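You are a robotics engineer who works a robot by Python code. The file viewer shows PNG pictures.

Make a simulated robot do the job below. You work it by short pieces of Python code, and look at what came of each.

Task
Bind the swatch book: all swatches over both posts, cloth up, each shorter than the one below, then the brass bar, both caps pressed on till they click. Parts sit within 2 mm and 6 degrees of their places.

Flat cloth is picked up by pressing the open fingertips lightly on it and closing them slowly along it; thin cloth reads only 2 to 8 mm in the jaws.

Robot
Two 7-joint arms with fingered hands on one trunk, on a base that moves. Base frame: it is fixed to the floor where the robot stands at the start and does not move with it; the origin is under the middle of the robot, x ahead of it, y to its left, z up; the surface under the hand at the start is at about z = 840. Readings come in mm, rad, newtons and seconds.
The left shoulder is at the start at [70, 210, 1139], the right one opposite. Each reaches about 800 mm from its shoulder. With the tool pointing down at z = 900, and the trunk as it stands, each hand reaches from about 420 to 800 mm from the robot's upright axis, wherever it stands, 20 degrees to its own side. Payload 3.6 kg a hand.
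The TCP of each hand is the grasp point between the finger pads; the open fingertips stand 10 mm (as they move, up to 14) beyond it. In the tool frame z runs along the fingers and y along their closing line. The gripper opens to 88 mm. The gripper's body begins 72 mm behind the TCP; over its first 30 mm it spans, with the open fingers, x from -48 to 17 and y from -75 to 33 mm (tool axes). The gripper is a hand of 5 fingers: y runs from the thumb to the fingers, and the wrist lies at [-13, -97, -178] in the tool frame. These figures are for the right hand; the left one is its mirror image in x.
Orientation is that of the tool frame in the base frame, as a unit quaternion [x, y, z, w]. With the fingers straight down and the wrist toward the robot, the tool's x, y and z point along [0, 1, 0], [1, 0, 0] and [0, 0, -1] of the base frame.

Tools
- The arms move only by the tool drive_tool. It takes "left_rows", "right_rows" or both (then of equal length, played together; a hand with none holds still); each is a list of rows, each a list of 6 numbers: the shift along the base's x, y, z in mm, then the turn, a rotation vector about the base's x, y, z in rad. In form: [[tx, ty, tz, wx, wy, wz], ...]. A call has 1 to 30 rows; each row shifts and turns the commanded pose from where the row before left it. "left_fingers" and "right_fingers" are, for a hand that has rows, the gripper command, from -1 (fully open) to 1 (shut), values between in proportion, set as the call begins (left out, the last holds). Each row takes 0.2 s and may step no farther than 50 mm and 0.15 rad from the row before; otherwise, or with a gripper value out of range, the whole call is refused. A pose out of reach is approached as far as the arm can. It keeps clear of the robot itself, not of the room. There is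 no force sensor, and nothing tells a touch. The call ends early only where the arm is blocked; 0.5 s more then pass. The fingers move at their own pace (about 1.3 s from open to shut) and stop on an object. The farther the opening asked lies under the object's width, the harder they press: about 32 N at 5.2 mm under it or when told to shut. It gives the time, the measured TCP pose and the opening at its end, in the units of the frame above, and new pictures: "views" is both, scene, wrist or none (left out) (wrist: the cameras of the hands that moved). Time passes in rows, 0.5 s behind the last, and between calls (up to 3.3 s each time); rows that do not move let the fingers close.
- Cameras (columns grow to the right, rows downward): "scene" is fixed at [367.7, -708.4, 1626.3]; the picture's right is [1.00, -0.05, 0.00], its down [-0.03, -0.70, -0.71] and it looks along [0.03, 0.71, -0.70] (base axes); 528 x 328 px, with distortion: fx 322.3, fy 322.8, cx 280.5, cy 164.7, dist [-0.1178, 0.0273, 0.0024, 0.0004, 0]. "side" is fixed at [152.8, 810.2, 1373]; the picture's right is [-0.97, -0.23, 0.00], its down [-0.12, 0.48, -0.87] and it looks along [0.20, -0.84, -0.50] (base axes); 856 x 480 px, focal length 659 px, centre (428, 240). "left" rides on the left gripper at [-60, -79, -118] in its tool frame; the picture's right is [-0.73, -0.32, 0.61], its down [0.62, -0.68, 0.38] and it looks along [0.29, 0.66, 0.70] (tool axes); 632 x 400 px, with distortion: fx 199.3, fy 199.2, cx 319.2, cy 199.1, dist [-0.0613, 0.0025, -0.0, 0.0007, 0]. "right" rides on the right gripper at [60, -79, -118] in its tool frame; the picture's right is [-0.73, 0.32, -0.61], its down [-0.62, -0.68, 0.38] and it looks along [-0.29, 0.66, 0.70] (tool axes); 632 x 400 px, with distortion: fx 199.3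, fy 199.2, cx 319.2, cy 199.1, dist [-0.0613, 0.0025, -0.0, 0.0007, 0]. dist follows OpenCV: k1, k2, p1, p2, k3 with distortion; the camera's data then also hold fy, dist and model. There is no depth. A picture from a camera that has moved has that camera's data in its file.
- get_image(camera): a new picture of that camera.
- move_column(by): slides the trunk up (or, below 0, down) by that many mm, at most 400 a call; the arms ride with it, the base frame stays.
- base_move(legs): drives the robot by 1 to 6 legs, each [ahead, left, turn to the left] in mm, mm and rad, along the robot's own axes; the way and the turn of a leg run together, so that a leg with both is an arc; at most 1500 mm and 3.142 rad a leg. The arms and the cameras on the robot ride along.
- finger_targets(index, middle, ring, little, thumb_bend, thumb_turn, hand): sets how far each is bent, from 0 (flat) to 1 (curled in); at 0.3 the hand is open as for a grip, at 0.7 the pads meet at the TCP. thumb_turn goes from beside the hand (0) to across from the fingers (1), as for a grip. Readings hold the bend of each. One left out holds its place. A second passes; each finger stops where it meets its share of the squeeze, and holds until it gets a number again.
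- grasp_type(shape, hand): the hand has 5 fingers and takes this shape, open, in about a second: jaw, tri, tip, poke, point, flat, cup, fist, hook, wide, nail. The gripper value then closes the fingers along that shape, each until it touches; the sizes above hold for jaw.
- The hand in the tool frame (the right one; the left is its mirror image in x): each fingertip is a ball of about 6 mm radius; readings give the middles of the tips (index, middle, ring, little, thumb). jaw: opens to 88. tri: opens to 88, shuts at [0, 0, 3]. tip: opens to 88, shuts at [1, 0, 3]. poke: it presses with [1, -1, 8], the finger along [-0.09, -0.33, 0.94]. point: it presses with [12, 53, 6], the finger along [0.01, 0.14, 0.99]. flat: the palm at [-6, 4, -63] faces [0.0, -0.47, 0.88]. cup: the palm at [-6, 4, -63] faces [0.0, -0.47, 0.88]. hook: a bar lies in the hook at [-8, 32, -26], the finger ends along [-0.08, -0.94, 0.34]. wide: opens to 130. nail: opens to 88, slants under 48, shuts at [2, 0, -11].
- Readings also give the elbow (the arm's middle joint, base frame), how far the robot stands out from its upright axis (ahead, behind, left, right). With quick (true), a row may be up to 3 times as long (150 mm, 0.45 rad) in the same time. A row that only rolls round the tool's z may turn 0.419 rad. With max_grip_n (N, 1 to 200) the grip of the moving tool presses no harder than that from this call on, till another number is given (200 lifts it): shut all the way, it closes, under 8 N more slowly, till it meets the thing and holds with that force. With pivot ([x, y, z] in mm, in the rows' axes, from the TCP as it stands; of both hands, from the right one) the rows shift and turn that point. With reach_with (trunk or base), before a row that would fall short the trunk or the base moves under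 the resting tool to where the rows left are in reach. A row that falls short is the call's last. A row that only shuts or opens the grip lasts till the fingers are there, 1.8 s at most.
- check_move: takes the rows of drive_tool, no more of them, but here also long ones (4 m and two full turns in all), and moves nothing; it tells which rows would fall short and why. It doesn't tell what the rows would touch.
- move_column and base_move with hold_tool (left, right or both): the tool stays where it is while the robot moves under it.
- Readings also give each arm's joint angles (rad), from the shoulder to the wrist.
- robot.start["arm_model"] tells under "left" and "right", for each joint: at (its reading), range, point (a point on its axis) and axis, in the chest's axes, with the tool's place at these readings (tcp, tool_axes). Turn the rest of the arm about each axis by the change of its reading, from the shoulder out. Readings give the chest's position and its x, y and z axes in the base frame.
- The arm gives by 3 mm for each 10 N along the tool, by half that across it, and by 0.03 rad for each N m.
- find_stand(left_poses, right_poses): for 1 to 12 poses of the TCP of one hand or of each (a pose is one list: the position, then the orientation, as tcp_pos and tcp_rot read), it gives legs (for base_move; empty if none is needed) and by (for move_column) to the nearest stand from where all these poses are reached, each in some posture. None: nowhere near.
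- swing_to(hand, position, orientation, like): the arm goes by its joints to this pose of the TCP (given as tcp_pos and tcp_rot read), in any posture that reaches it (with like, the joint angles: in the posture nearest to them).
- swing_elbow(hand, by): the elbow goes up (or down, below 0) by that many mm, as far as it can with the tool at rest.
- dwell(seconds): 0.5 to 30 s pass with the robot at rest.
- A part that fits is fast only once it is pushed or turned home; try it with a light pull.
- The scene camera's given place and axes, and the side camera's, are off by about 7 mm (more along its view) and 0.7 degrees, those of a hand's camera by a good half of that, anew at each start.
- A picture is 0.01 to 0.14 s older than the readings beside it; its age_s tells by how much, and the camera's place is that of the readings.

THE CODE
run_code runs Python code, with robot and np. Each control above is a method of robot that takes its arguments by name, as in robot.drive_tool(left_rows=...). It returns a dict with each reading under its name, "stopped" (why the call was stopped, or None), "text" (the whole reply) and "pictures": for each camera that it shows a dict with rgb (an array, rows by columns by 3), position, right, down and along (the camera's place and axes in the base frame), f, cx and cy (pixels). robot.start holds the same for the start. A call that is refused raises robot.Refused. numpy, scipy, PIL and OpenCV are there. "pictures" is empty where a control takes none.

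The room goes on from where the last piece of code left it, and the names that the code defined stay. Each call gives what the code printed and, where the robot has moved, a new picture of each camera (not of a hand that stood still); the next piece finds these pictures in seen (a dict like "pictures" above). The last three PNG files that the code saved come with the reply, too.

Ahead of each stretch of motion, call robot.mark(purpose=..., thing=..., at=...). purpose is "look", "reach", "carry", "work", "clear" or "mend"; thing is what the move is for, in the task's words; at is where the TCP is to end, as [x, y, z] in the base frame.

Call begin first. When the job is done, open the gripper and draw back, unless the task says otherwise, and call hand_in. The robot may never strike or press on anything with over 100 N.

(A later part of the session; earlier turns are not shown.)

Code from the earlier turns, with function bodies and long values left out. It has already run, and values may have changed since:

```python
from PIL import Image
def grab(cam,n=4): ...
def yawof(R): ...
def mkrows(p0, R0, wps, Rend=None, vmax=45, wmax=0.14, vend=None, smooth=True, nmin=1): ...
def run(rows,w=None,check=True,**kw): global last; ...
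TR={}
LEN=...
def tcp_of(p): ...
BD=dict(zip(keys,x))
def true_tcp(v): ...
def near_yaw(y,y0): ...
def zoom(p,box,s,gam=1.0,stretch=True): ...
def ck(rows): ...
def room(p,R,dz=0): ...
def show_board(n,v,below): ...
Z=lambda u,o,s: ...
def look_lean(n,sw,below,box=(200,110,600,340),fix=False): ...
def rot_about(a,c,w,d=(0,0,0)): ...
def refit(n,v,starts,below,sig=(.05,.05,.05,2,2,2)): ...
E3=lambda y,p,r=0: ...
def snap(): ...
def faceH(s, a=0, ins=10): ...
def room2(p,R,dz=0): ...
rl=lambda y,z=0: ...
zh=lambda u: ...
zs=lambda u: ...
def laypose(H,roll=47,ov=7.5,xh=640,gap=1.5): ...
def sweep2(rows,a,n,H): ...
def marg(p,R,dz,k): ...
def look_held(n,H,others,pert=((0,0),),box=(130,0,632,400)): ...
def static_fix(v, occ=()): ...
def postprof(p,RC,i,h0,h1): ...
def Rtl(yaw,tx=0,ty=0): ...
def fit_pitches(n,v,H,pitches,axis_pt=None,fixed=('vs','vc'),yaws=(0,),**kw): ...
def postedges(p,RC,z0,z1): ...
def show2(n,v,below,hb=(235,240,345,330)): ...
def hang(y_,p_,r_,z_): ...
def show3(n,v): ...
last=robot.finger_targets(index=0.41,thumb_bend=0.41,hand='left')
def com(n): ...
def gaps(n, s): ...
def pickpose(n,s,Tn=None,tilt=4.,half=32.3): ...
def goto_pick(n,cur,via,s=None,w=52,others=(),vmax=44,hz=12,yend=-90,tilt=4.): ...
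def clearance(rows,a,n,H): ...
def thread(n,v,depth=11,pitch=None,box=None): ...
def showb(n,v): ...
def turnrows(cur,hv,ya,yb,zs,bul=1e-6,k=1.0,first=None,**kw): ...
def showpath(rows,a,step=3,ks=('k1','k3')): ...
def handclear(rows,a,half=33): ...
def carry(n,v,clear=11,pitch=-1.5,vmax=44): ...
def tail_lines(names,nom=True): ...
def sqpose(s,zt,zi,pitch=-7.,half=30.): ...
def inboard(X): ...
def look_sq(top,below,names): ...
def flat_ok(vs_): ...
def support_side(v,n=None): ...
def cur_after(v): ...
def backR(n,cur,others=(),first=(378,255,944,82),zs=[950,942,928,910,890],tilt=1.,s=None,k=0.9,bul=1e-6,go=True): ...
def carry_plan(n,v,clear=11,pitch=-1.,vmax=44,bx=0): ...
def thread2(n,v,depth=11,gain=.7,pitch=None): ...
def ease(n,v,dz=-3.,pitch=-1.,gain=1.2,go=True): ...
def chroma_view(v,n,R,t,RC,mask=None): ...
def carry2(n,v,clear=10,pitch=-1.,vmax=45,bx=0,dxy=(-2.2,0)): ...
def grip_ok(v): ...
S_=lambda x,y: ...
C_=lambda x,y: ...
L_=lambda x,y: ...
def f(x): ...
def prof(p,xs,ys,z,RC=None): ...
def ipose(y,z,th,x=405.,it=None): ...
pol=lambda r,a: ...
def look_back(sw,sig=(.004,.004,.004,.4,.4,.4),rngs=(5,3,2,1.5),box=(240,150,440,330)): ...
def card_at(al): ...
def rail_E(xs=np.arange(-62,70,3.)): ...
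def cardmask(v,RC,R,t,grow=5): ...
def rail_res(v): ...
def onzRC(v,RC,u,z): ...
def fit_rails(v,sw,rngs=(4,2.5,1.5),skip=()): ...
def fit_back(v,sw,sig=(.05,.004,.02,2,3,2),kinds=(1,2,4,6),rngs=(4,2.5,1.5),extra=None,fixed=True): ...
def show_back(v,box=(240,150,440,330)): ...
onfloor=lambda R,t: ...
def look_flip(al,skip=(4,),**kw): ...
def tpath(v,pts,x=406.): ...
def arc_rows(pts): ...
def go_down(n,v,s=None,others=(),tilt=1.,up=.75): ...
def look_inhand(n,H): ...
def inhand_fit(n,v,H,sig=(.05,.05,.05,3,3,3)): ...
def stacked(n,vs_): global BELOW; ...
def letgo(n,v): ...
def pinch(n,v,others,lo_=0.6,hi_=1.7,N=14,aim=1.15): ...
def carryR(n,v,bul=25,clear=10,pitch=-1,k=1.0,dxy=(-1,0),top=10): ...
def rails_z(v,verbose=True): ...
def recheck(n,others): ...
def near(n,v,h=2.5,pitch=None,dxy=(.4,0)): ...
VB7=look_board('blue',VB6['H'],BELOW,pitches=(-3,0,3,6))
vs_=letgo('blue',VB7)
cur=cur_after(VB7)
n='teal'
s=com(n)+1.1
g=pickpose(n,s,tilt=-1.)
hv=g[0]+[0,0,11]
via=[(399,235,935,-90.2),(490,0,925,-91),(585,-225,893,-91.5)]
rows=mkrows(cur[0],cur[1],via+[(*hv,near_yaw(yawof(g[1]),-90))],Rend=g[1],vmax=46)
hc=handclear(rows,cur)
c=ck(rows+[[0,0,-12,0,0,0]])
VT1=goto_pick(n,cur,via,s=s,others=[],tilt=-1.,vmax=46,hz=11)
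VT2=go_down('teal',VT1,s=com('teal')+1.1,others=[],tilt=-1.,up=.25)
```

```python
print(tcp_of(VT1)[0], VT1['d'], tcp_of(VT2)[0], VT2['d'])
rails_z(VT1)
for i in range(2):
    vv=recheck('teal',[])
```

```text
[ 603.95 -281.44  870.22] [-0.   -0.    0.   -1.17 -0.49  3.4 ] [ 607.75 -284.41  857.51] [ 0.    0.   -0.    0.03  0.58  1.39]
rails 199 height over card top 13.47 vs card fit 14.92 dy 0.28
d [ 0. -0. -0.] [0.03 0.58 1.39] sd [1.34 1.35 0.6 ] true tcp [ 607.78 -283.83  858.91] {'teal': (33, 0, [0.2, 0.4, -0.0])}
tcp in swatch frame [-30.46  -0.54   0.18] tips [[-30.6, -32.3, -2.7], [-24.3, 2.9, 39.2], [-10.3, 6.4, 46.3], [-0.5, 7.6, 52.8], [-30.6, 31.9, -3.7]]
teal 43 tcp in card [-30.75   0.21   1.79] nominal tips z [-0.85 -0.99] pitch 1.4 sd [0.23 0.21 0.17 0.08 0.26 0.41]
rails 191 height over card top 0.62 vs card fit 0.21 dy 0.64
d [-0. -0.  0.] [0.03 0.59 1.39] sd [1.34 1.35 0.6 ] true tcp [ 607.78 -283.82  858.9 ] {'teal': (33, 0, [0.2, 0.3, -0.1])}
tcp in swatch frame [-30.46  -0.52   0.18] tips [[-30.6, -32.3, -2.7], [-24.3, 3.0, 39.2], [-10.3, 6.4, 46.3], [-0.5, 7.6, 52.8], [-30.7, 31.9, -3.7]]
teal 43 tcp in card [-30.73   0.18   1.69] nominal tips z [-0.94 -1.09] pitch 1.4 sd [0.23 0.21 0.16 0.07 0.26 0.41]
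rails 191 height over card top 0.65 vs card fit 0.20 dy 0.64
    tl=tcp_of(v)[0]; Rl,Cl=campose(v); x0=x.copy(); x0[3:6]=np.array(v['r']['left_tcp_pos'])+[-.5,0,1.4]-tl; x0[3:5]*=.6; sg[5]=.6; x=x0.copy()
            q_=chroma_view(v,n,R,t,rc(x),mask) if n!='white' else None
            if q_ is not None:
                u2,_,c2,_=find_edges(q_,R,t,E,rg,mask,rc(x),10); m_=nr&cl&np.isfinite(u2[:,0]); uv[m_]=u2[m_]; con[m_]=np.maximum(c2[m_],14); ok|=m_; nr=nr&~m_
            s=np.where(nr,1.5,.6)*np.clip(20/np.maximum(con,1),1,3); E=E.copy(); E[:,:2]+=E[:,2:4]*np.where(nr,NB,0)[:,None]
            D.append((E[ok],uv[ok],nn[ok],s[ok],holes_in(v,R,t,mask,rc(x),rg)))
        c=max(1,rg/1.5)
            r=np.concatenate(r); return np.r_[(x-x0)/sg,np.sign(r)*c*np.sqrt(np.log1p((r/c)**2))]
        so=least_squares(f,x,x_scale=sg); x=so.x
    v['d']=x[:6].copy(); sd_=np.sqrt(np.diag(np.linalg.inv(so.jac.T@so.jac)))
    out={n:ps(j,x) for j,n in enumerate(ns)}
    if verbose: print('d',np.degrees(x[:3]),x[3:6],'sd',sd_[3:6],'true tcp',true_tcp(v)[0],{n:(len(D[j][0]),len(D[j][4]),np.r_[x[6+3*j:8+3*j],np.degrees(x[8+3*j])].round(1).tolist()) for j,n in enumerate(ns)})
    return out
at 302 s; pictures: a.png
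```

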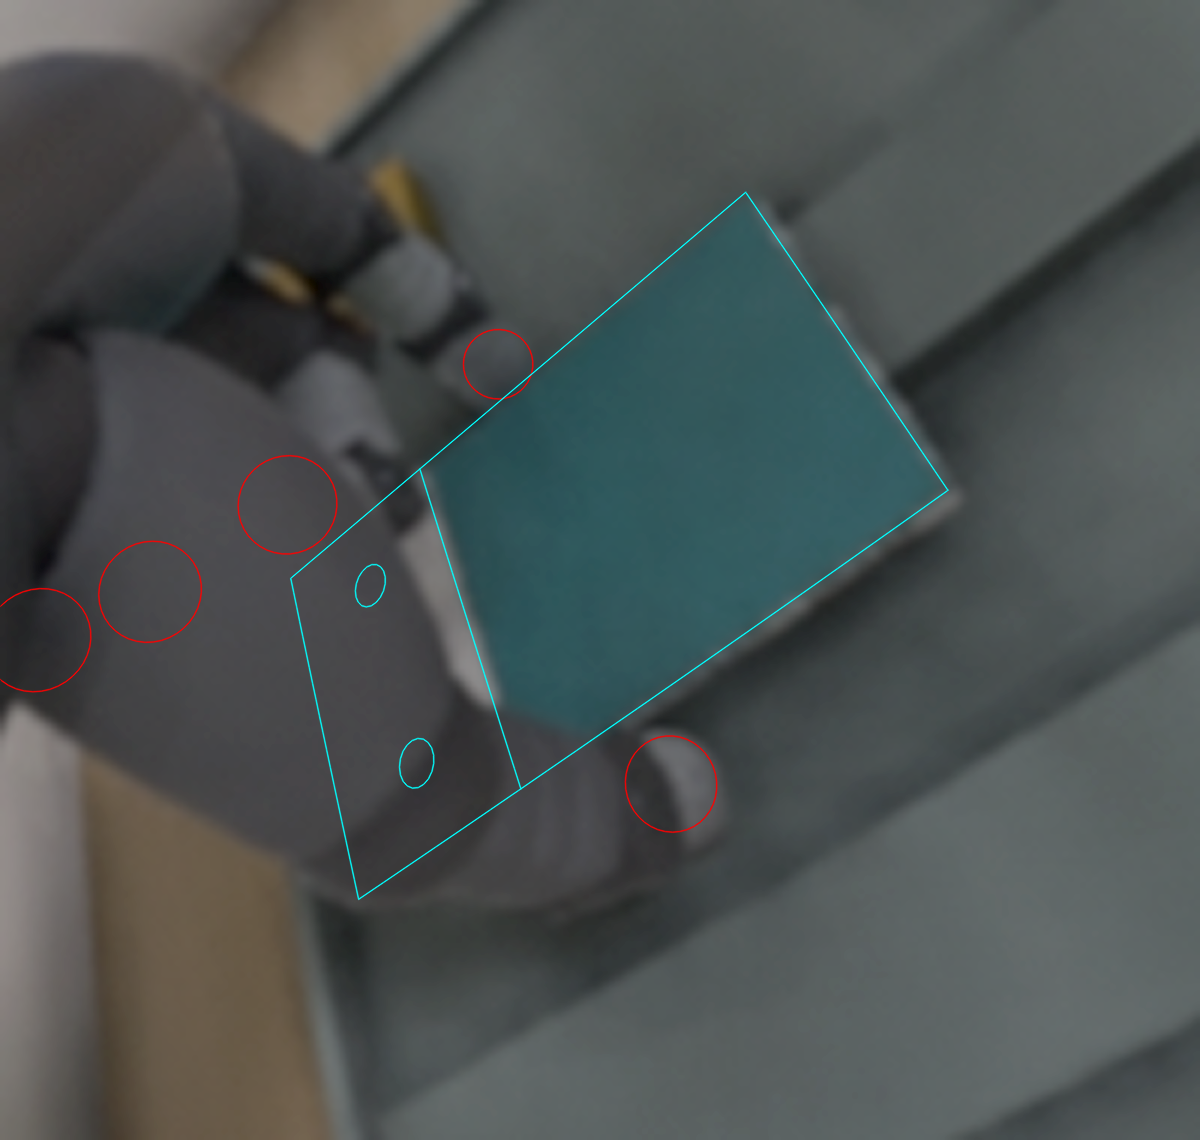

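```python
vs_names=[k for k,v in globals().items() if isinstance(v,dict) and 'H' in v and 'r' in v]
print(vs_names)
for k in vs_names:
    v=globals()[k]
    if k[:2] in ('VB','VU','VO','VT','VR','VP') and true_tcp(v)[0][2]<862:
        try:
            print(k,'read z %.2f'%(v['r']['left_tcp_pos'][2]-858.7),'cam z %.2f'%(tcp_of(v)[0][2]-858.7),'true %.2f'%(true_tcp(v)[0][2]-858.7),'w',v['r']['left_gripper_width'],'rails %.2f'%rails_z(v,False), 'Hh' in v and (-(v['Hh'][0].T@v['Hh'][1])).round(2))
        except Exception as e: print(k,e)
```

```text
['v', 'V7', 'V8', 'V9', 'V10', 'V11', 'VA2', 'VA3', 'VA4', 'VA5', 'VB1', 'VB2', 'vv', 'VG0', 'VG1', 'VG2', 'VG3', 'VR1', 'VR2', 'VR3', 'VR4', 'VR5', 'VR6', 'VR7', 'VR8', 'VR9', 'VR10', 'VR11', 'v2', 'VR12', 'VR13', 'VR14', 'VR15', 'VR16', 'VR17', 'VR20', 'VR21', 'VR22', 'VR23', 'VR25', 'VR26', 'VR27', 'VR28', 'VR29', 'VR30', 'VR31', 'VR32', 'VR33', 'VR34', 'VR35', 'VR36', 'VR37', 'VR38', 'VR39', 'VT1', 'VT2', 'VT3', 'VT4', 'VT5', 'VT6', 'VC1', 'VC2', 'VC3', 'VC4', 'VC5', 'VO1', 'VO2', 'VO3', 'VO4', 'VO5', 'VY1', 'VY2', 'VY3', 'VY4', 'VY5', 'VY6', 'VP1', 'VP2', 'VP3', 'VP4', 'VP3b', 'VP5', 'VP6', 'VP7', 'VU1', 'VU2', 'VU3', 'VU4', 'VU5', 'VU6', 'VB3', 'VB4', 'VB5', 'VB6', 'VB7']
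VB2 read z -0.50 cam z -1.10 true 0.87 w 53.9 rails 0.68 False
VR2 read z -1.20 cam z -1.39 true 0.52 w 52.7 rails 0.53 False
VR3 read z -1.30 cam z -1.43 true 0.18 w 41.3 rails 0.47 False
VR27 read z 2.00 cam z 0.66 true 2.61 w 55.3 rails 3.38 False
VR28 read z -1.10 cam z -1.70 true 0.36 w 40.2 rails 1.03 False
VT2 read z -1.20 cam z -1.19 true 0.21 w 53.3 rails 0.62 False
VT3 read z 0.30 cam z 0.17 true 1.68 w 52.2 rails 1.60 False
VT4 read z 0.30 cam z 0.17 true 1.54 w 41.3 rails 1.51 False
VO2 read z 0.10 cam z -0.54 true 1.40 w 53.0 rails 0.61 False
VO3 read z 0.10 cam z -0.67 true 1.20 w 41.5 rails 0.53 False
VP2 read z -0.30 cam z -1.28 true 0.56 w 52.2 rails 0.33 False
VP3 read z 0.90 cam z -0.36 true 1.44 w 41.1 rails 1.18 False
VU2 read z -0.40 cam z 0.21 true 1.32 w 50.4 rails 2.31 False
VU3 read z -0.50 cam z 0.10 true 0.82 w 40.9 rails 2.40 [-42.74   2.36   0.66]
VB3 read z -0.60 cam z -1.19 true 0.73 w 41.6 rails 0.65 [-36.16  -0.85   0.76]
at 302 s; pictures: none, as the robot has not moved
```

```python
sg=(.004,.004,.03,3,3,3)
for nm,k in (('blue','VB2'),('blue','VB3'),('purple','VU2'),('purple','VU3'),('pink','VP2'),('pink','VP3'),('teal','VT2')):
    v_=globals()[k]
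    try: print(k,end=' '); inhand_fit(nm,v_,v_['H'],sig=sg)
    except Exception as e: print(e)
for k in ('VB4','VB5'):
    v_=globals()[k]; H=v_['H']; print(k,(-(H[0].T@H[1])).round(2))
for k in ('VU4','VU5','VU6'):
    v_=globals()[k]; H=v_['H']; print(k,(-(H[0].T@H[1])).round(2))
```

```text
VB2 blue 46 tcp in card [-36.28   0.59   1.36] nominal tips z [-1.48 -1.2 ] pitch 1.8 sd [0.23 0.21 0.15 0.06 0.25 0.4 ]
VB3 blue 45 tcp in card [-36.19  -0.64   1.07] nominal tips z [-1.78 -1.48] pitch 1.7 sd [0.23 0.21 0.15 0.06 0.25 0.4 ]
VU2 purple 44 tcp in card [-42.85   1.04   1.84] nominal tips z [-0.79 -0.94] pitch 2.3 sd [0.21 0.21 0.16 0.12 0.26 0.44]
VU3 purple 43 tcp in card [-42.69   2.22   0.83] nominal tips z [-1.85 -1.9 ] pitch 2.3 sd [0.22 0.21 0.18 0.12 0.26 0.43]
VP2 pink 56 tcp in card [-47.99   0.15   0.29] nominal tips z [-2.34 -2.49] pitch 0.1 sd [0.17 0.16 0.13 0.04 0.14 0.17]
VP3 pink 56 tcp in card [-47.81  -1.69   1.  ] nominal tips z [-1.58 -1.84] pitch 0.2 sd [0.17 0.15 0.13 0.04 0.14 0.16]
VT2 teal 43 tcp in card [-30.76   0.27   1.82] nominal tips z [-0.81 -0.95] pitch 1.4 sd [0.23 0.21 0.17 0.07 0.26 0.41]
VB4 [-37.22  -1.31   0.16]
VB5 [-36.66  -1.24   0.44]
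VU4 [-43.45   2.3    0.91]
VU5 [-43.44   2.17   1.14]
VU6 [-43.34   2.16   1.58]
at 302 s; pictures: none, as the robot has not moved
```

```python
run([[0,0,0.6,0,0,0],[0]*6,[0]*6])
VT3=recheck('teal',[])
```

```text
t 302.9 None [ 608.2 -283.4  857.2] yaw -91.38 tilt [-1.05 -1.25] w 53.3 q [ 0.96  0.39 -1.07  0.97  1.51 -0.99 -1.  ] el [ 399.    6. 1092.] chest 1249.3
d [ 0.  0. -0.] [0.03 0.49 1.34] sd [1.34 1.35 0.6 ] true tcp [ 607.57 -283.97  858.61] {'teal': (33, 0, [0.3, 0.6, 0.2])}
tcp in swatch frame [-30.69  -0.77  -0.11] tips [[-31.0, -32.5, -3.0], [-24.5, 2.7, 38.9], [-10.5, 6.0, 46.0], [-0.7, 7.2, 52.5], [-30.7, 31.7, -3.9]]
teal 43 tcp in card [-31.02   0.13   1.79] nominal tips z [-0.87 -0.97] pitch 1.3 sd [0.23 0.21 0.17 0.07 0.26 0.41]
rails 193 height over card top 0.36 vs card fit -0.09 dy 0.68
at 303 s; pictures: scene, side, a.png
```

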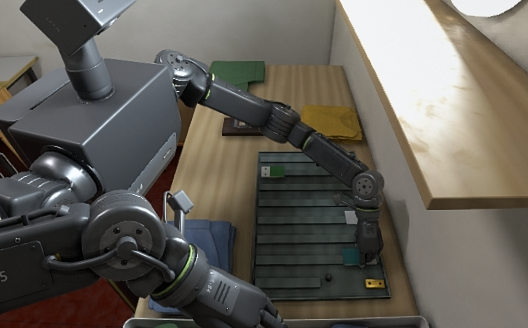

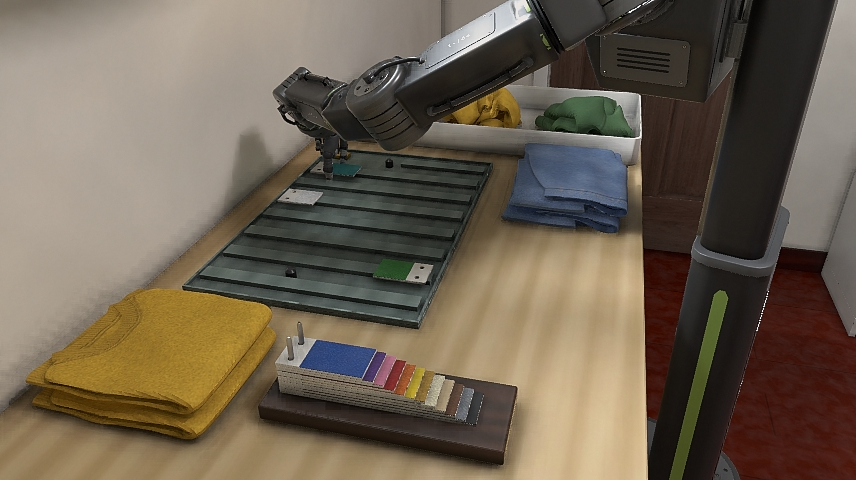

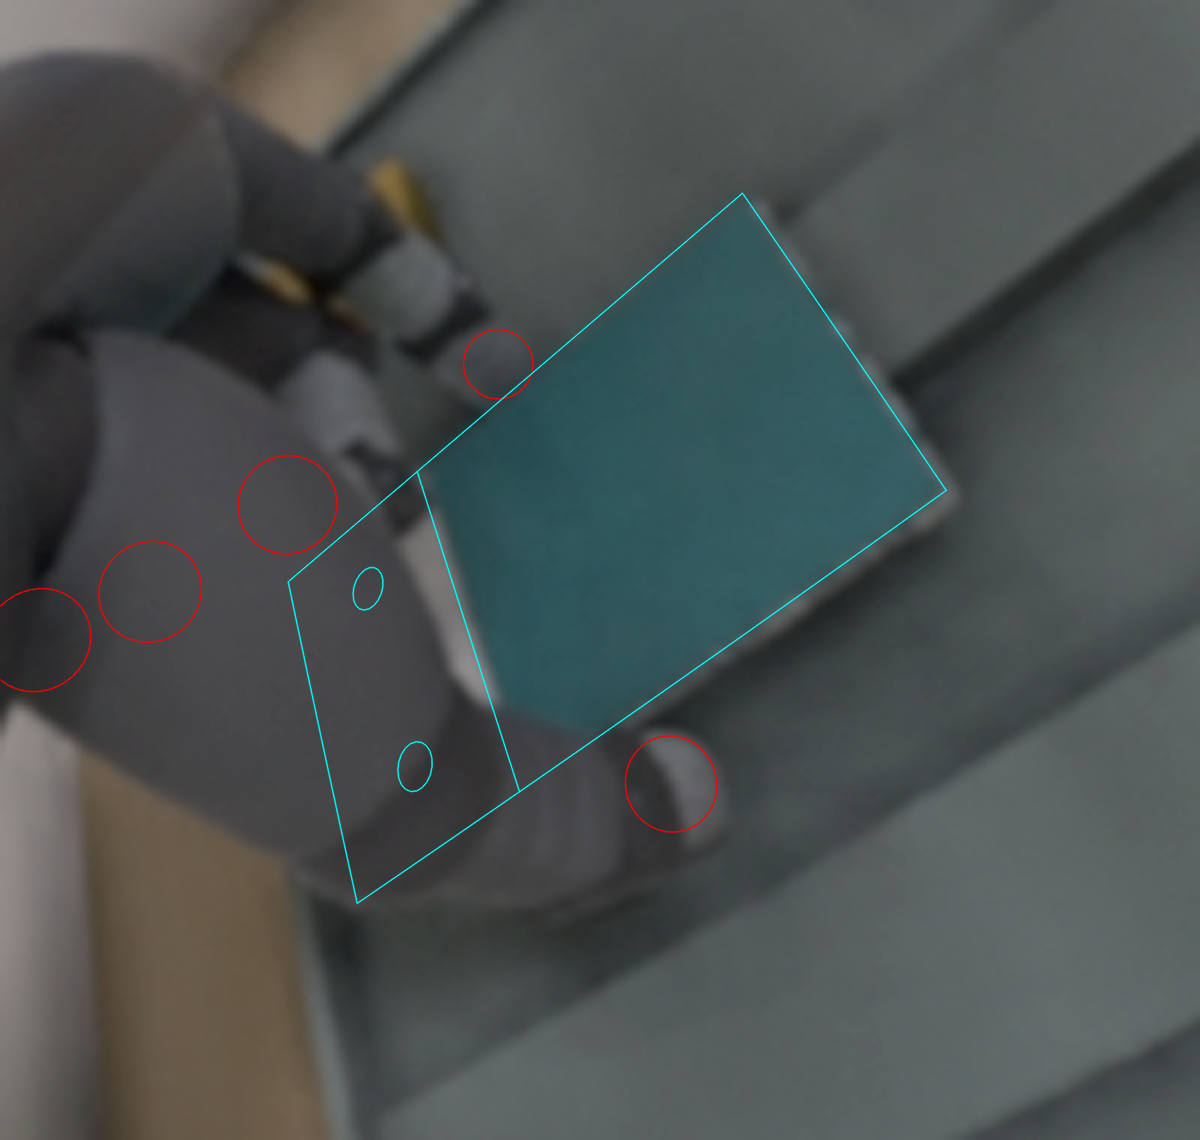

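```python
run([[0.3,0,0.9,0,0,0],[0]*6,[0]*6])
VT3=recheck('teal',[])
```

```text
t 303.6 None [ 608.2 -282.9  859.5] yaw -91.38 tilt [-1.05 -1.25] w 53.3 q [ 0.96  0.39 -1.07  0.98  1.51 -1.   -1.  ] el [ 399.    6. 1092.] chest 1249.3
d [-0. -0.  0.] [-0.32  0.85  3.57] sd [1.34 1.35 0.6 ] true tcp [ 607.7  -283.43  860.9 ] {'teal': (33, 0, [0.5, -0.1, -0.3])}
tcp in swatch frame [-30.85   0.17   2.17] tips [[-30.9, -31.6, -0.8], [-24.6, 3.6, 41.2], [-10.6, 7.1, 48.2], [-0.9, 8.3, 54.7], [-31.1, 32.6, -1.6]]
teal 43 tcp in card [-30.97   0.4    2.76] nominal tips z [0.07 0.05] pitch 1.3 sd [0.23 0.21 0.19 0.08 0.25 0.41]
rails 192 height over card top 1.45 vs card fit 2.20 dy 0.34
at 304 s; pictures: scene, side, a.png
```

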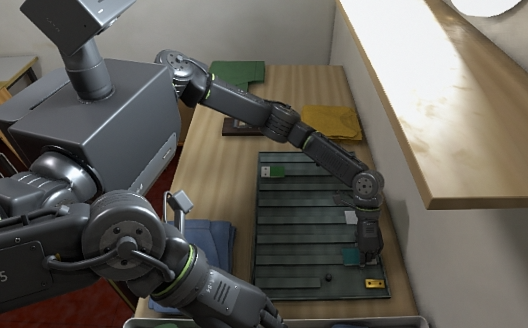

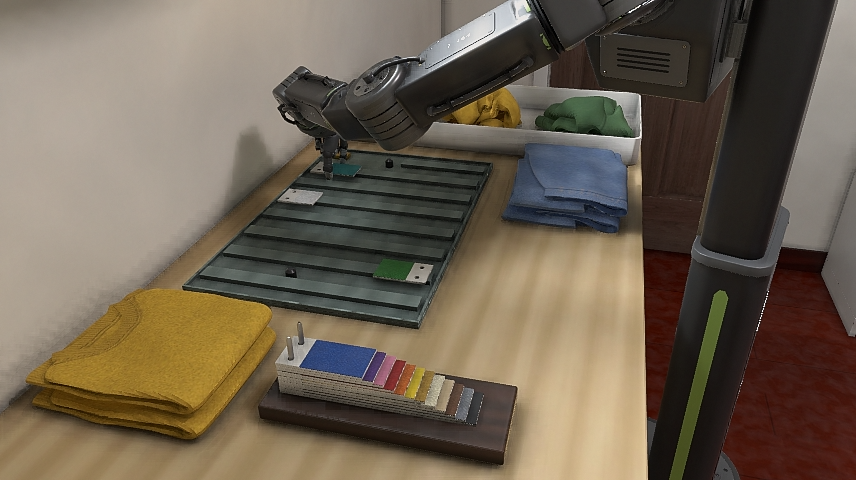

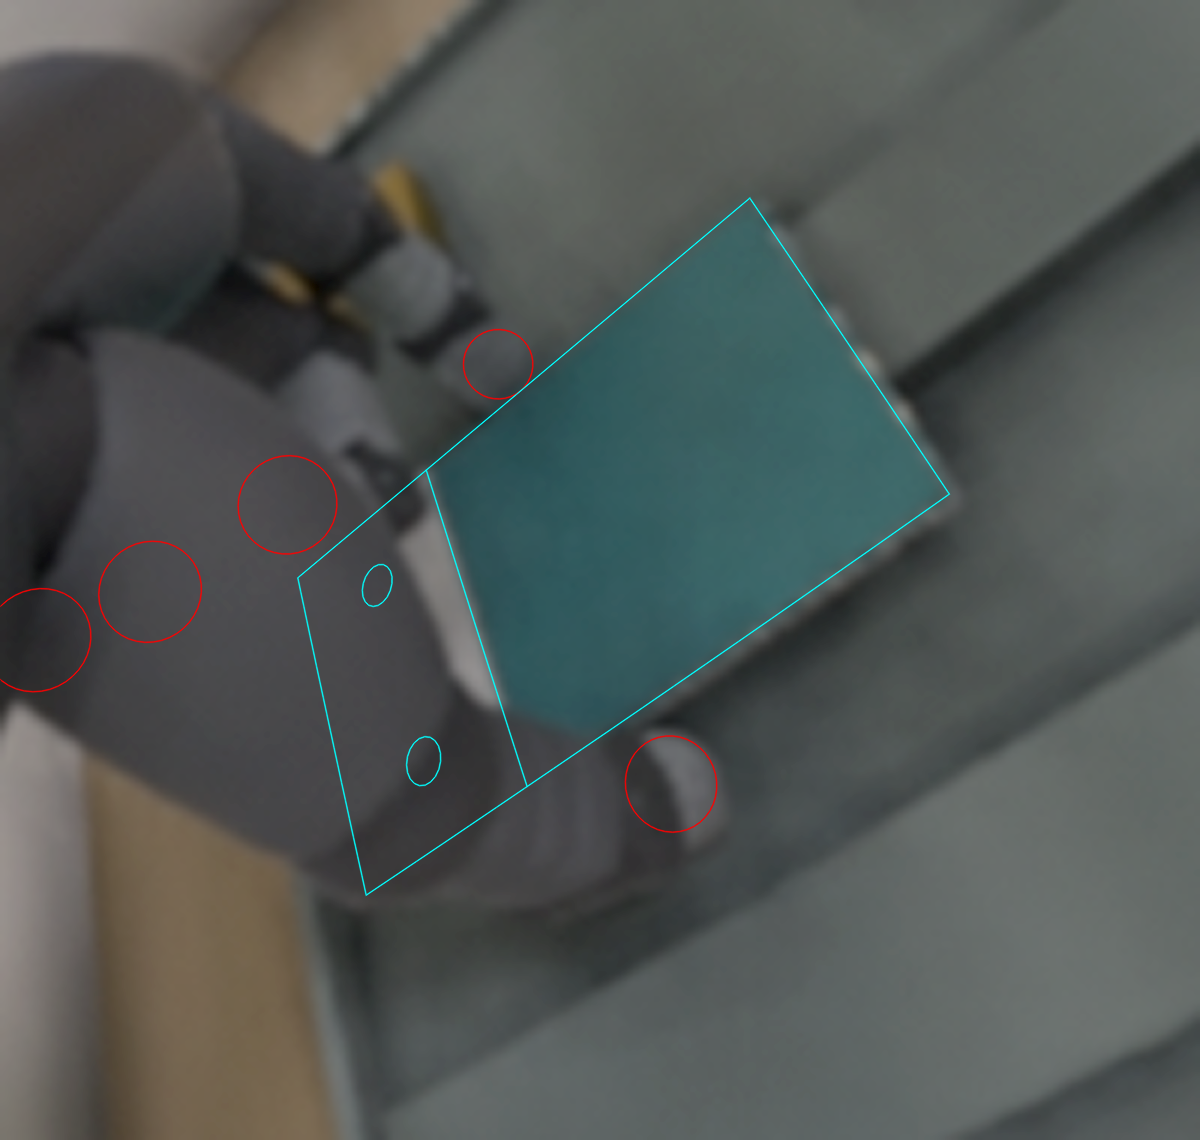

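```python
VT4=pinch('teal',VT3,[],lo_=0.6,hi_=2.4)
inhand_fit('teal',VT4,VT4['H'],sig=sg); rails_z(VT4)
```

```text
t 304.6 None [ 608.2 -282.9  859.5] yaw -91.38 tilt [-1.05 -1.25] w 42.6 q [ 0.96  0.39 -1.07  0.98  1.51 -1.   -1.  ] el [ 399.    6. 1092.] chest 1249.3
[[-1.2, 28.2, 3.1], [6.9, -3.5, -41.3], [20.2, -6.6, -49.2], [29.8, -6.6, -54.0], [-0.1, -27.6, 2.9]]
d [-0. -0. -0.] [-0.21  0.88  3.57] sd [1.34 1.35 0.58] true tcp [ 607.92 -283.31  860.91] {'teal': (35, 0, [-0.2, -0.4, 0.1])}
tcp in swatch frame [-30.46   0.81   2.18] tips [[-31.5, -27.4, -0.5], [-24.5, 4.9, 43.6], [-11.4, 8.2, 51.7], [-1.9, 8.3, 56.7], [-30.6, 28.4, -1.1]]
teal 43 tcp in card [-30.45   0.79   2.16] nominal tips z [-0.6  -0.49] pitch 1.3 sd [0.39 0.16 0.17 0.08 0.31 0.48]
teal 43 tcp in card [-30.43   0.67   1.99] nominal tips z [-0.71 -0.72] pitch 1.3 sd [0.23 0.21 0.17 0.08 0.26 0.42]
rails 195 height over card top 1.45 vs card fit 2.21 dy 0.19
at 305 s; pictures: scene, left, side, a.png
```

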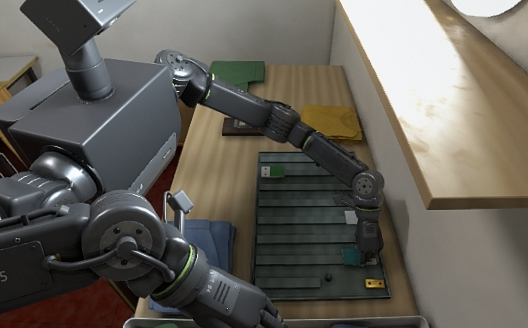

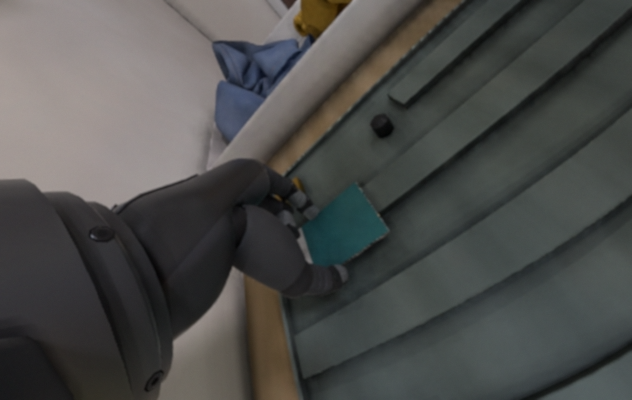

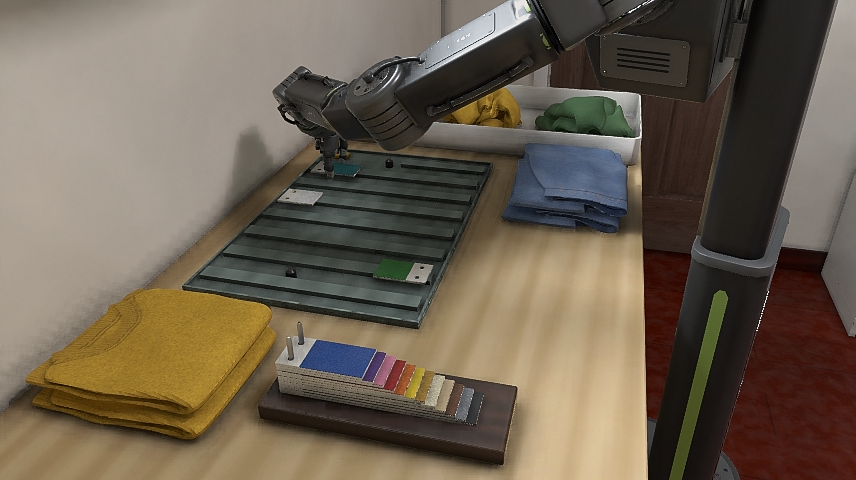

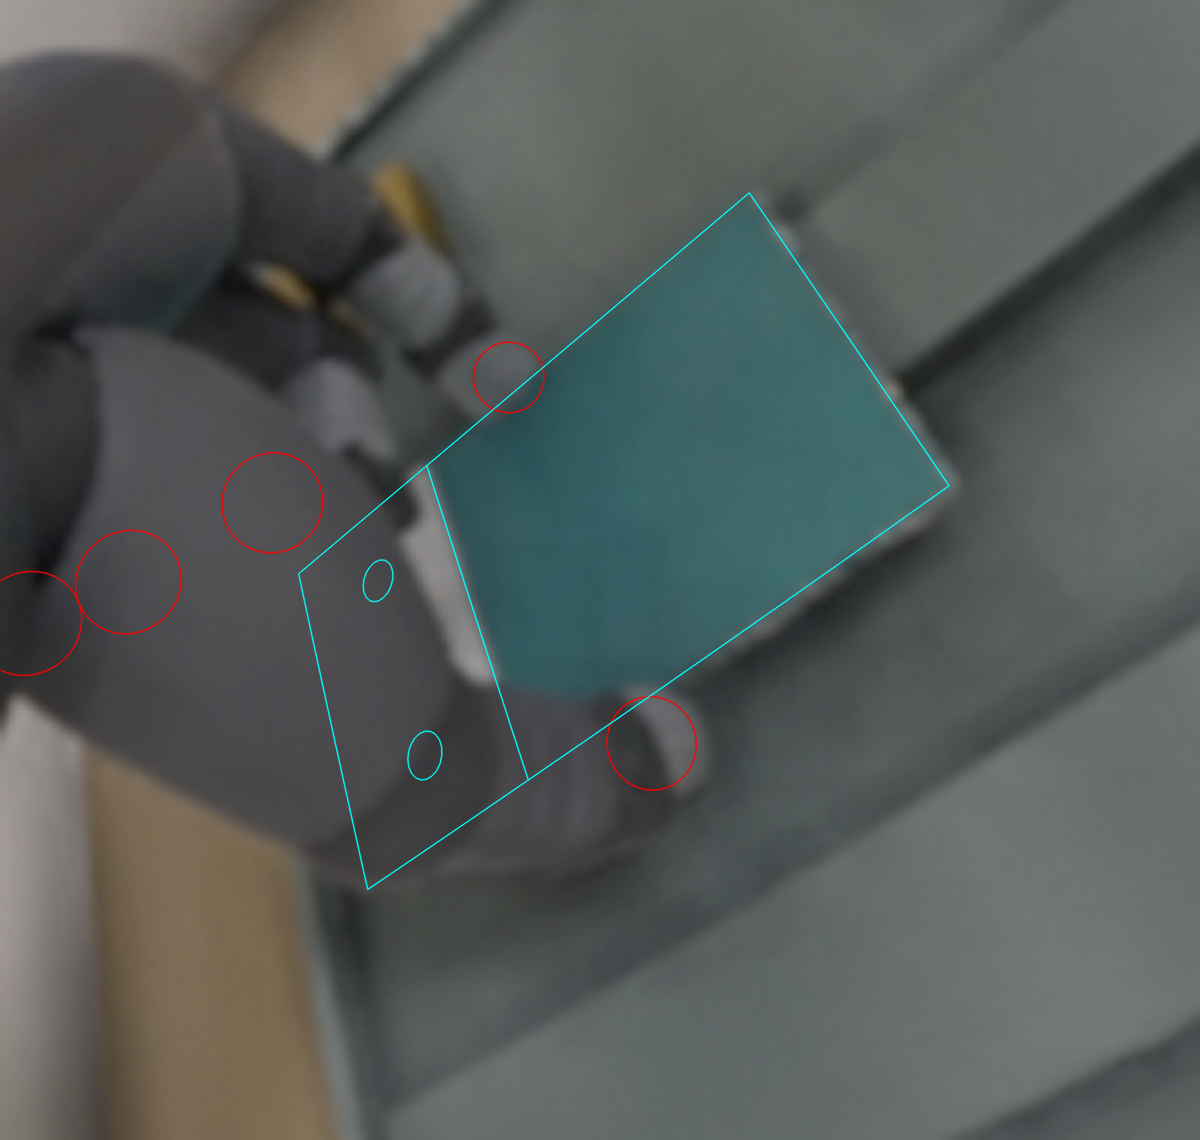

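```python
H=VT4['H']; pc=-(H[0].T@H[1]); pc2=pc+np.array([0,-.3,-.6]); VT4['H']=(H[0],-(H[0]@pc2))
VT5=carry2('teal',VT4,clear=10,dxy=(-1.2,0),bx=-25)
inhand_fit('teal',VT5,VT5['H'])
```

```text
[401.96 296.07 950.05] -91.1 [-0.85 -0.26  0.  ] 17 (10.0, array([402., 296., 950.])) OK
t 309.2 None [402.4 296.1 947.8] yaw -91.03 tilt [-1.15  0.01] w 38.9 q [ 0.58  1.85 -1.4   1.34  2.74 -1.24 -2.28] el [ 206.  289. 1298.] chest 1247.3
[[0.5, 25.0, 4.3], [7.3, -3.5, -38.8], [21.6, -6.6, -45.7], [30.3, -7.4, -51.5], [0.6, -26.5, 2.4]]
teal score 35 (start 3) t [436.98 296.43 945.94] yaw -1.90 head up 0.78 roll 6.10 d [-0.02  0.    0.03] [ 0.94 -0.88  1.52]
   tcp in swatch frame [-34.2   -2.63   3.13] pitch in hand -0.76 tips [[-33.4, -28.0, 2.0], [-26.5, 5.7, 41.1], [-12.1, 9.8, 47.4], [-3.4, 11.4, 52.9], [-34.0, 23.4, -2.5]]
   off aim [3.45 1.69] height of underside over tips 8.0 yaw err -0.66
teal 12 tcp in card [-36.71  -1.37   1.48] nominal tips z [ 1.41 -3.89] pitch -5.1 sd [2.75 2.29 1.77 0.49 1.97 2.37]
at 309 s; pictures: scene, left, side, a.png
```

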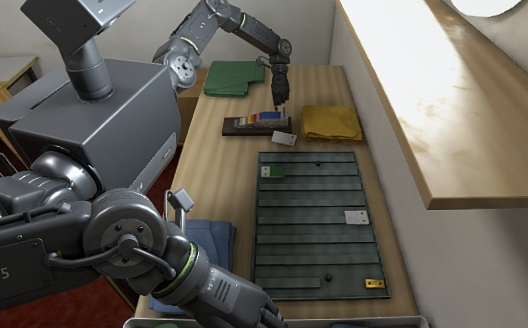

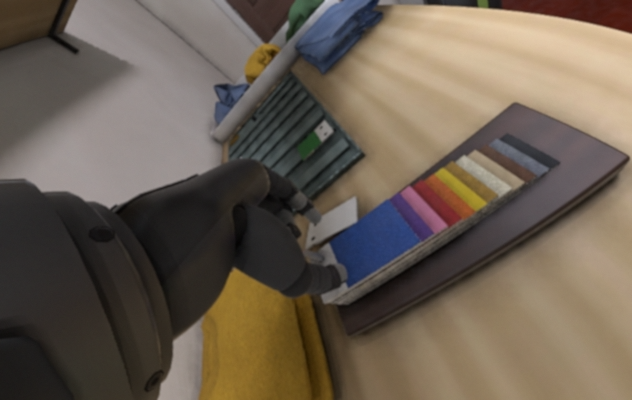

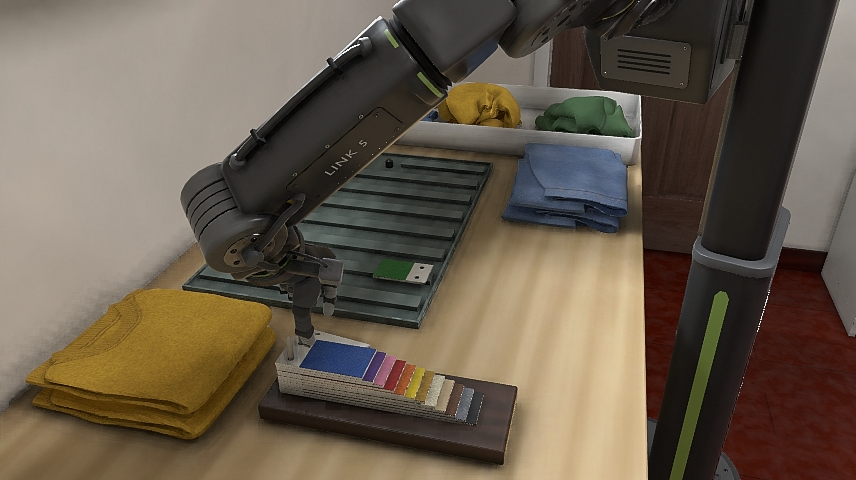

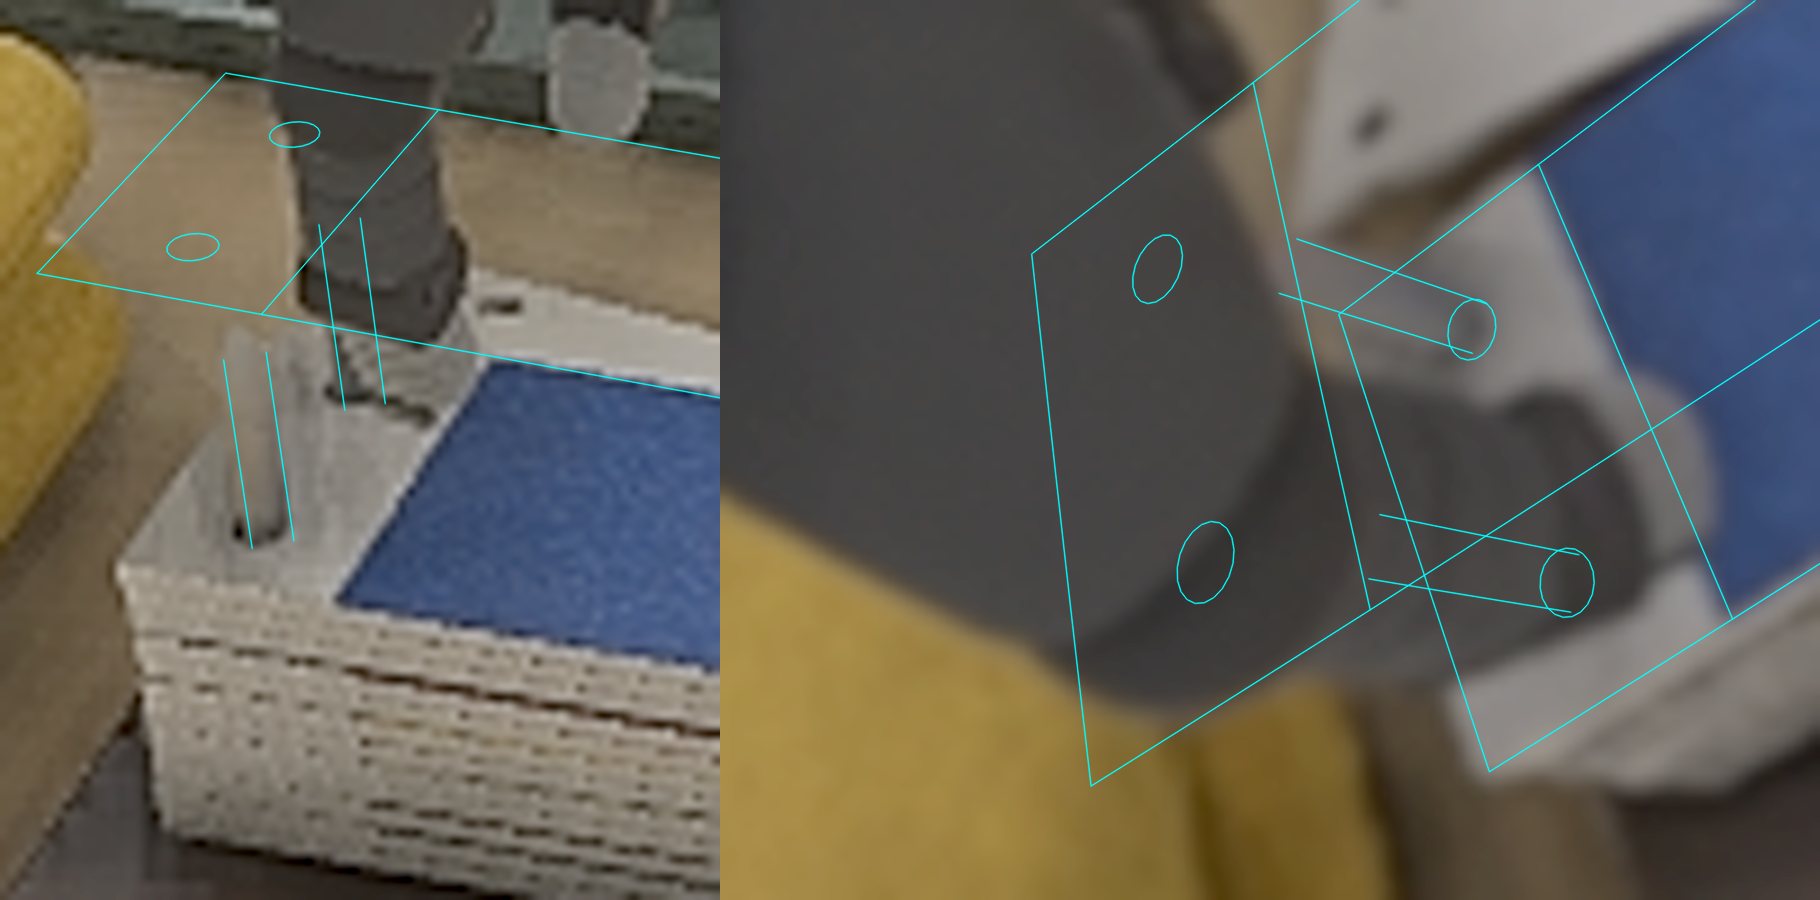

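```python
v=VT5
a=zoom(grab('scene',8),(210,95,320,165),10,.9)
b=zoom(grab('left',4),(280,180,400,290),8,.8)
c=zoom(grab('side',4),(260,300,420,400),7,.9)
Image.fromarray(a).save('a.png'); Image.fromarray(b).save('b.png'); Image.fromarray(c).save('c.png')
print(BD)
```

```text
{'x': 433.2, 'y': 295.1, 'yaw': np.float64(-0.02154530738706482), 'z': np.float64(861.896957000174), 'h': np.float64(71.83517142624468), 'f': np.float64(28.803603690724003), 'b': np.float64(238.5259755331647), 'w': np.float64(49.18889419594259)}
at 309 s; pictures: a.png, b.png, c.png
```

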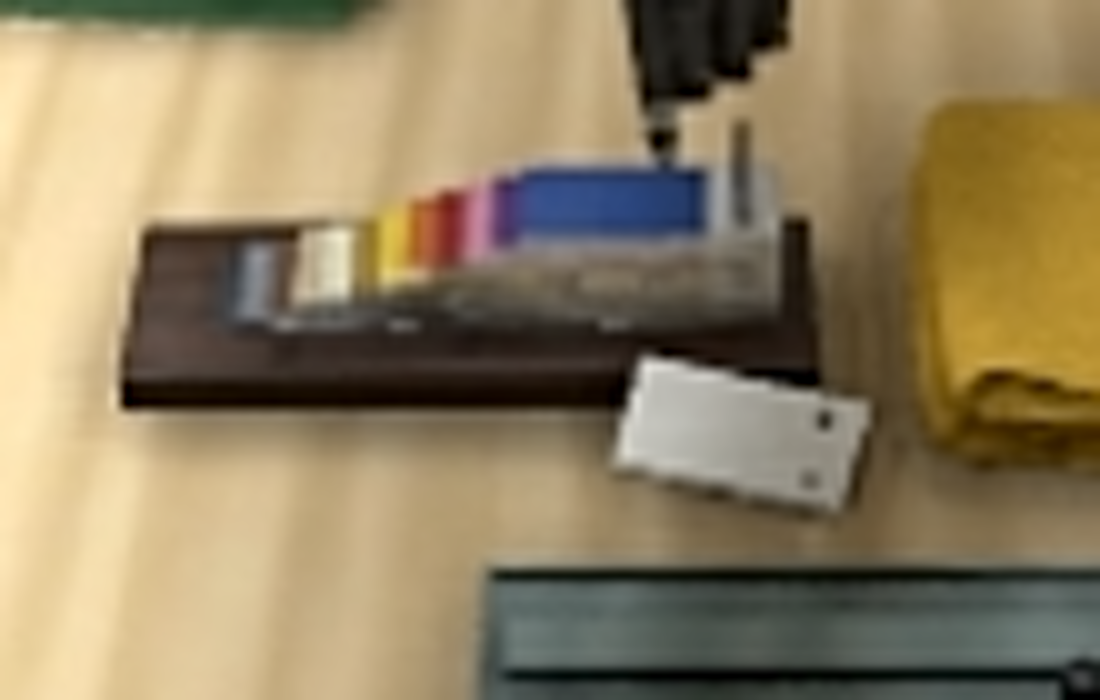

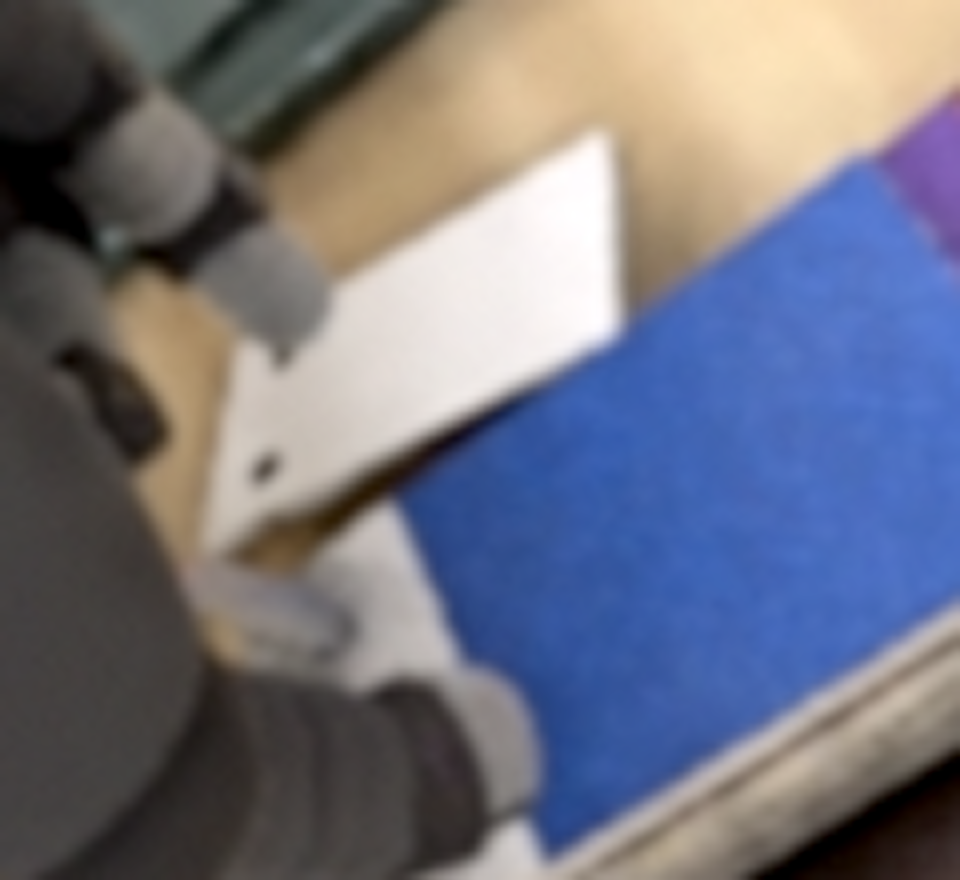

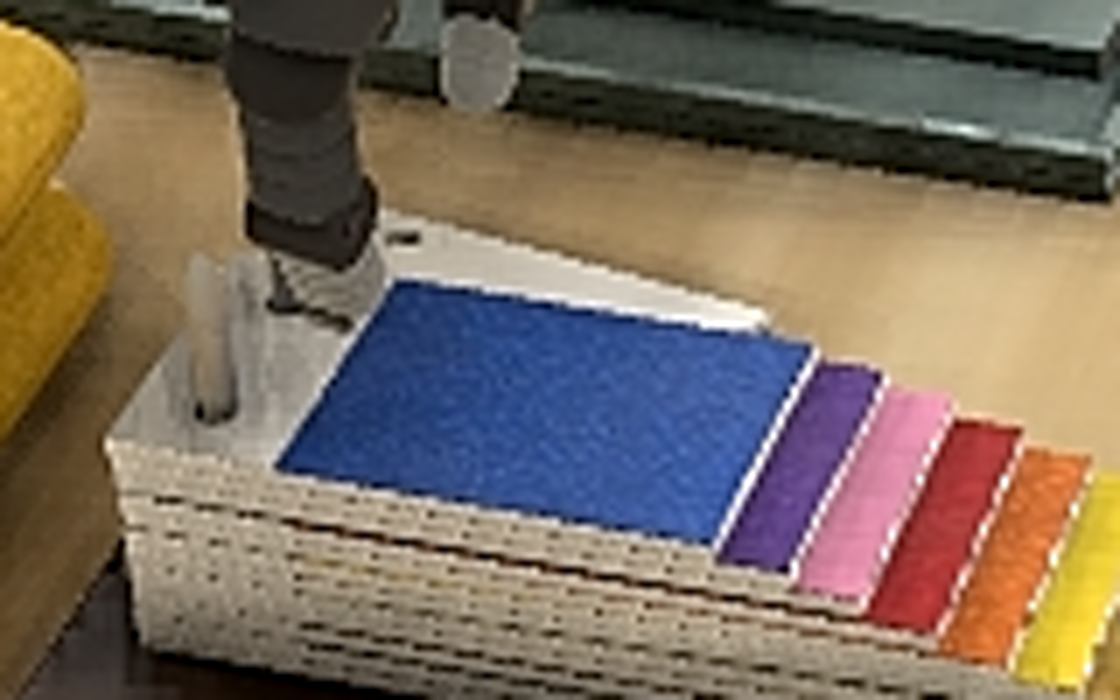

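```python
import types
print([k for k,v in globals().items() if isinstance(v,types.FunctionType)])
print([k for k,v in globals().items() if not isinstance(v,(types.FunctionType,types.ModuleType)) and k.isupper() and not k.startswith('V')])
print(last['text'])
```

```text
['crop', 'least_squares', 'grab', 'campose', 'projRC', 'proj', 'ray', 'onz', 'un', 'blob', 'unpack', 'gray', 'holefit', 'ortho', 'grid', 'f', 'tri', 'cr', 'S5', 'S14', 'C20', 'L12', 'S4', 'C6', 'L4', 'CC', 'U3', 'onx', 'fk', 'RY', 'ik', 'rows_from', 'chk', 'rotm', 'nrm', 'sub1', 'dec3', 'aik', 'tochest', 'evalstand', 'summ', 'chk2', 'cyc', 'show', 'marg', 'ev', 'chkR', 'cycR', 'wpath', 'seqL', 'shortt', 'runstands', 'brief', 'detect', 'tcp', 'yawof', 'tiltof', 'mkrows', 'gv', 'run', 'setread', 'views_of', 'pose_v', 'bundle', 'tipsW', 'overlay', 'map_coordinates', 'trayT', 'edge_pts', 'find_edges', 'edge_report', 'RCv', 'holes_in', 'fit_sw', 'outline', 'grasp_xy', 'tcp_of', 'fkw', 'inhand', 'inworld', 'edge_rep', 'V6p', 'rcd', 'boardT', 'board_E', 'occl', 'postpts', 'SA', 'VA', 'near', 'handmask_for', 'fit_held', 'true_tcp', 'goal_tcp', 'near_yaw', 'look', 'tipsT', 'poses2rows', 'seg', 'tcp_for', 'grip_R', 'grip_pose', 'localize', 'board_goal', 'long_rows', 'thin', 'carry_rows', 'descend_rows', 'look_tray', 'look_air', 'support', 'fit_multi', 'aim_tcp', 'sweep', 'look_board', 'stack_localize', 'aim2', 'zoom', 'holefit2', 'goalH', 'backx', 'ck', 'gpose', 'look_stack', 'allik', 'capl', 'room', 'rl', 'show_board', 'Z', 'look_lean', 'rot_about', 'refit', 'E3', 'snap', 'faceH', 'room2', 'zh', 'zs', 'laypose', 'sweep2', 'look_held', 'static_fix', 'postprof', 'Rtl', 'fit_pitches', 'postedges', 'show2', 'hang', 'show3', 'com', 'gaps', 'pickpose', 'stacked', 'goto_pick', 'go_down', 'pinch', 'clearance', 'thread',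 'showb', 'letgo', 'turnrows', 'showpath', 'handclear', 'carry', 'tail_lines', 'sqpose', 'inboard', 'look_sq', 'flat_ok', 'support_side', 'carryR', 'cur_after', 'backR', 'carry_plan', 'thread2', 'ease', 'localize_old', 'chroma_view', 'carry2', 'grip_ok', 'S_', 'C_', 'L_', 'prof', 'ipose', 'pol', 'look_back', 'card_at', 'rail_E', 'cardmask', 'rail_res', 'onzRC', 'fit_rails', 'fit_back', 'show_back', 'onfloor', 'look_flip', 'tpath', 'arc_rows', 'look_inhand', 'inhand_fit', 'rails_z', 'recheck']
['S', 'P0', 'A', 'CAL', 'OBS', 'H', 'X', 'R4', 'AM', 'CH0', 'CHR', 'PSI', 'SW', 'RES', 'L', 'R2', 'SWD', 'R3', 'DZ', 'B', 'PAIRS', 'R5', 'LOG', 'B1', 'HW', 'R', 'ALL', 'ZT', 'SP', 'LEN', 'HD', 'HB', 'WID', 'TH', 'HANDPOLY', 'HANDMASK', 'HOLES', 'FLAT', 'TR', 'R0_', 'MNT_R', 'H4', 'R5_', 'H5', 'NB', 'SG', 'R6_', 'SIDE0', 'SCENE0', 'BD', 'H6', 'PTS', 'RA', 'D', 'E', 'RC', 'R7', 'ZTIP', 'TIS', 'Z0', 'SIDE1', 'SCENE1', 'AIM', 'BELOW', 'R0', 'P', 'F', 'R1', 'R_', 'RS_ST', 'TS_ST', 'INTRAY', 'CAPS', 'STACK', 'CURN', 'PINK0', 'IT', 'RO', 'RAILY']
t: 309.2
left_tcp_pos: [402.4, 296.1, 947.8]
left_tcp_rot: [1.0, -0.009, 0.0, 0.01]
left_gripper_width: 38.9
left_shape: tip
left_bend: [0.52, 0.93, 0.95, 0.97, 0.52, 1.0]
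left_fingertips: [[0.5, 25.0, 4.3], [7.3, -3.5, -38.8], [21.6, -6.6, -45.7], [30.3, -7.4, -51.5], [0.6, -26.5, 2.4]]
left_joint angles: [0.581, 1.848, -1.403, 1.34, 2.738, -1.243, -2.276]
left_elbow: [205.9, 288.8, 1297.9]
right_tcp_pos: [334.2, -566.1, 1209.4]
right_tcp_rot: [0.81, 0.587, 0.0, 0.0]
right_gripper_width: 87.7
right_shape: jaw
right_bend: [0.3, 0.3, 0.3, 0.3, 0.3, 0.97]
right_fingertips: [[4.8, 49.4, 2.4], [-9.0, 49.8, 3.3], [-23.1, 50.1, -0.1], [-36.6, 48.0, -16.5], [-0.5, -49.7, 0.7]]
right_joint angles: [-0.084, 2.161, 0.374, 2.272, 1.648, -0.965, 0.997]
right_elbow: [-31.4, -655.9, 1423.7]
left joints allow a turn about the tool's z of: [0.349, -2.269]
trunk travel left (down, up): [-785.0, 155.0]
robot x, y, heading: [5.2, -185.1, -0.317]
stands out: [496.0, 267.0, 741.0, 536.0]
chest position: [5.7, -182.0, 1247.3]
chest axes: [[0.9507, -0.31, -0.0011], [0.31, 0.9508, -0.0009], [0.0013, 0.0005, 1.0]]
at 309 s; pictures: none, as the robot has not moved
```

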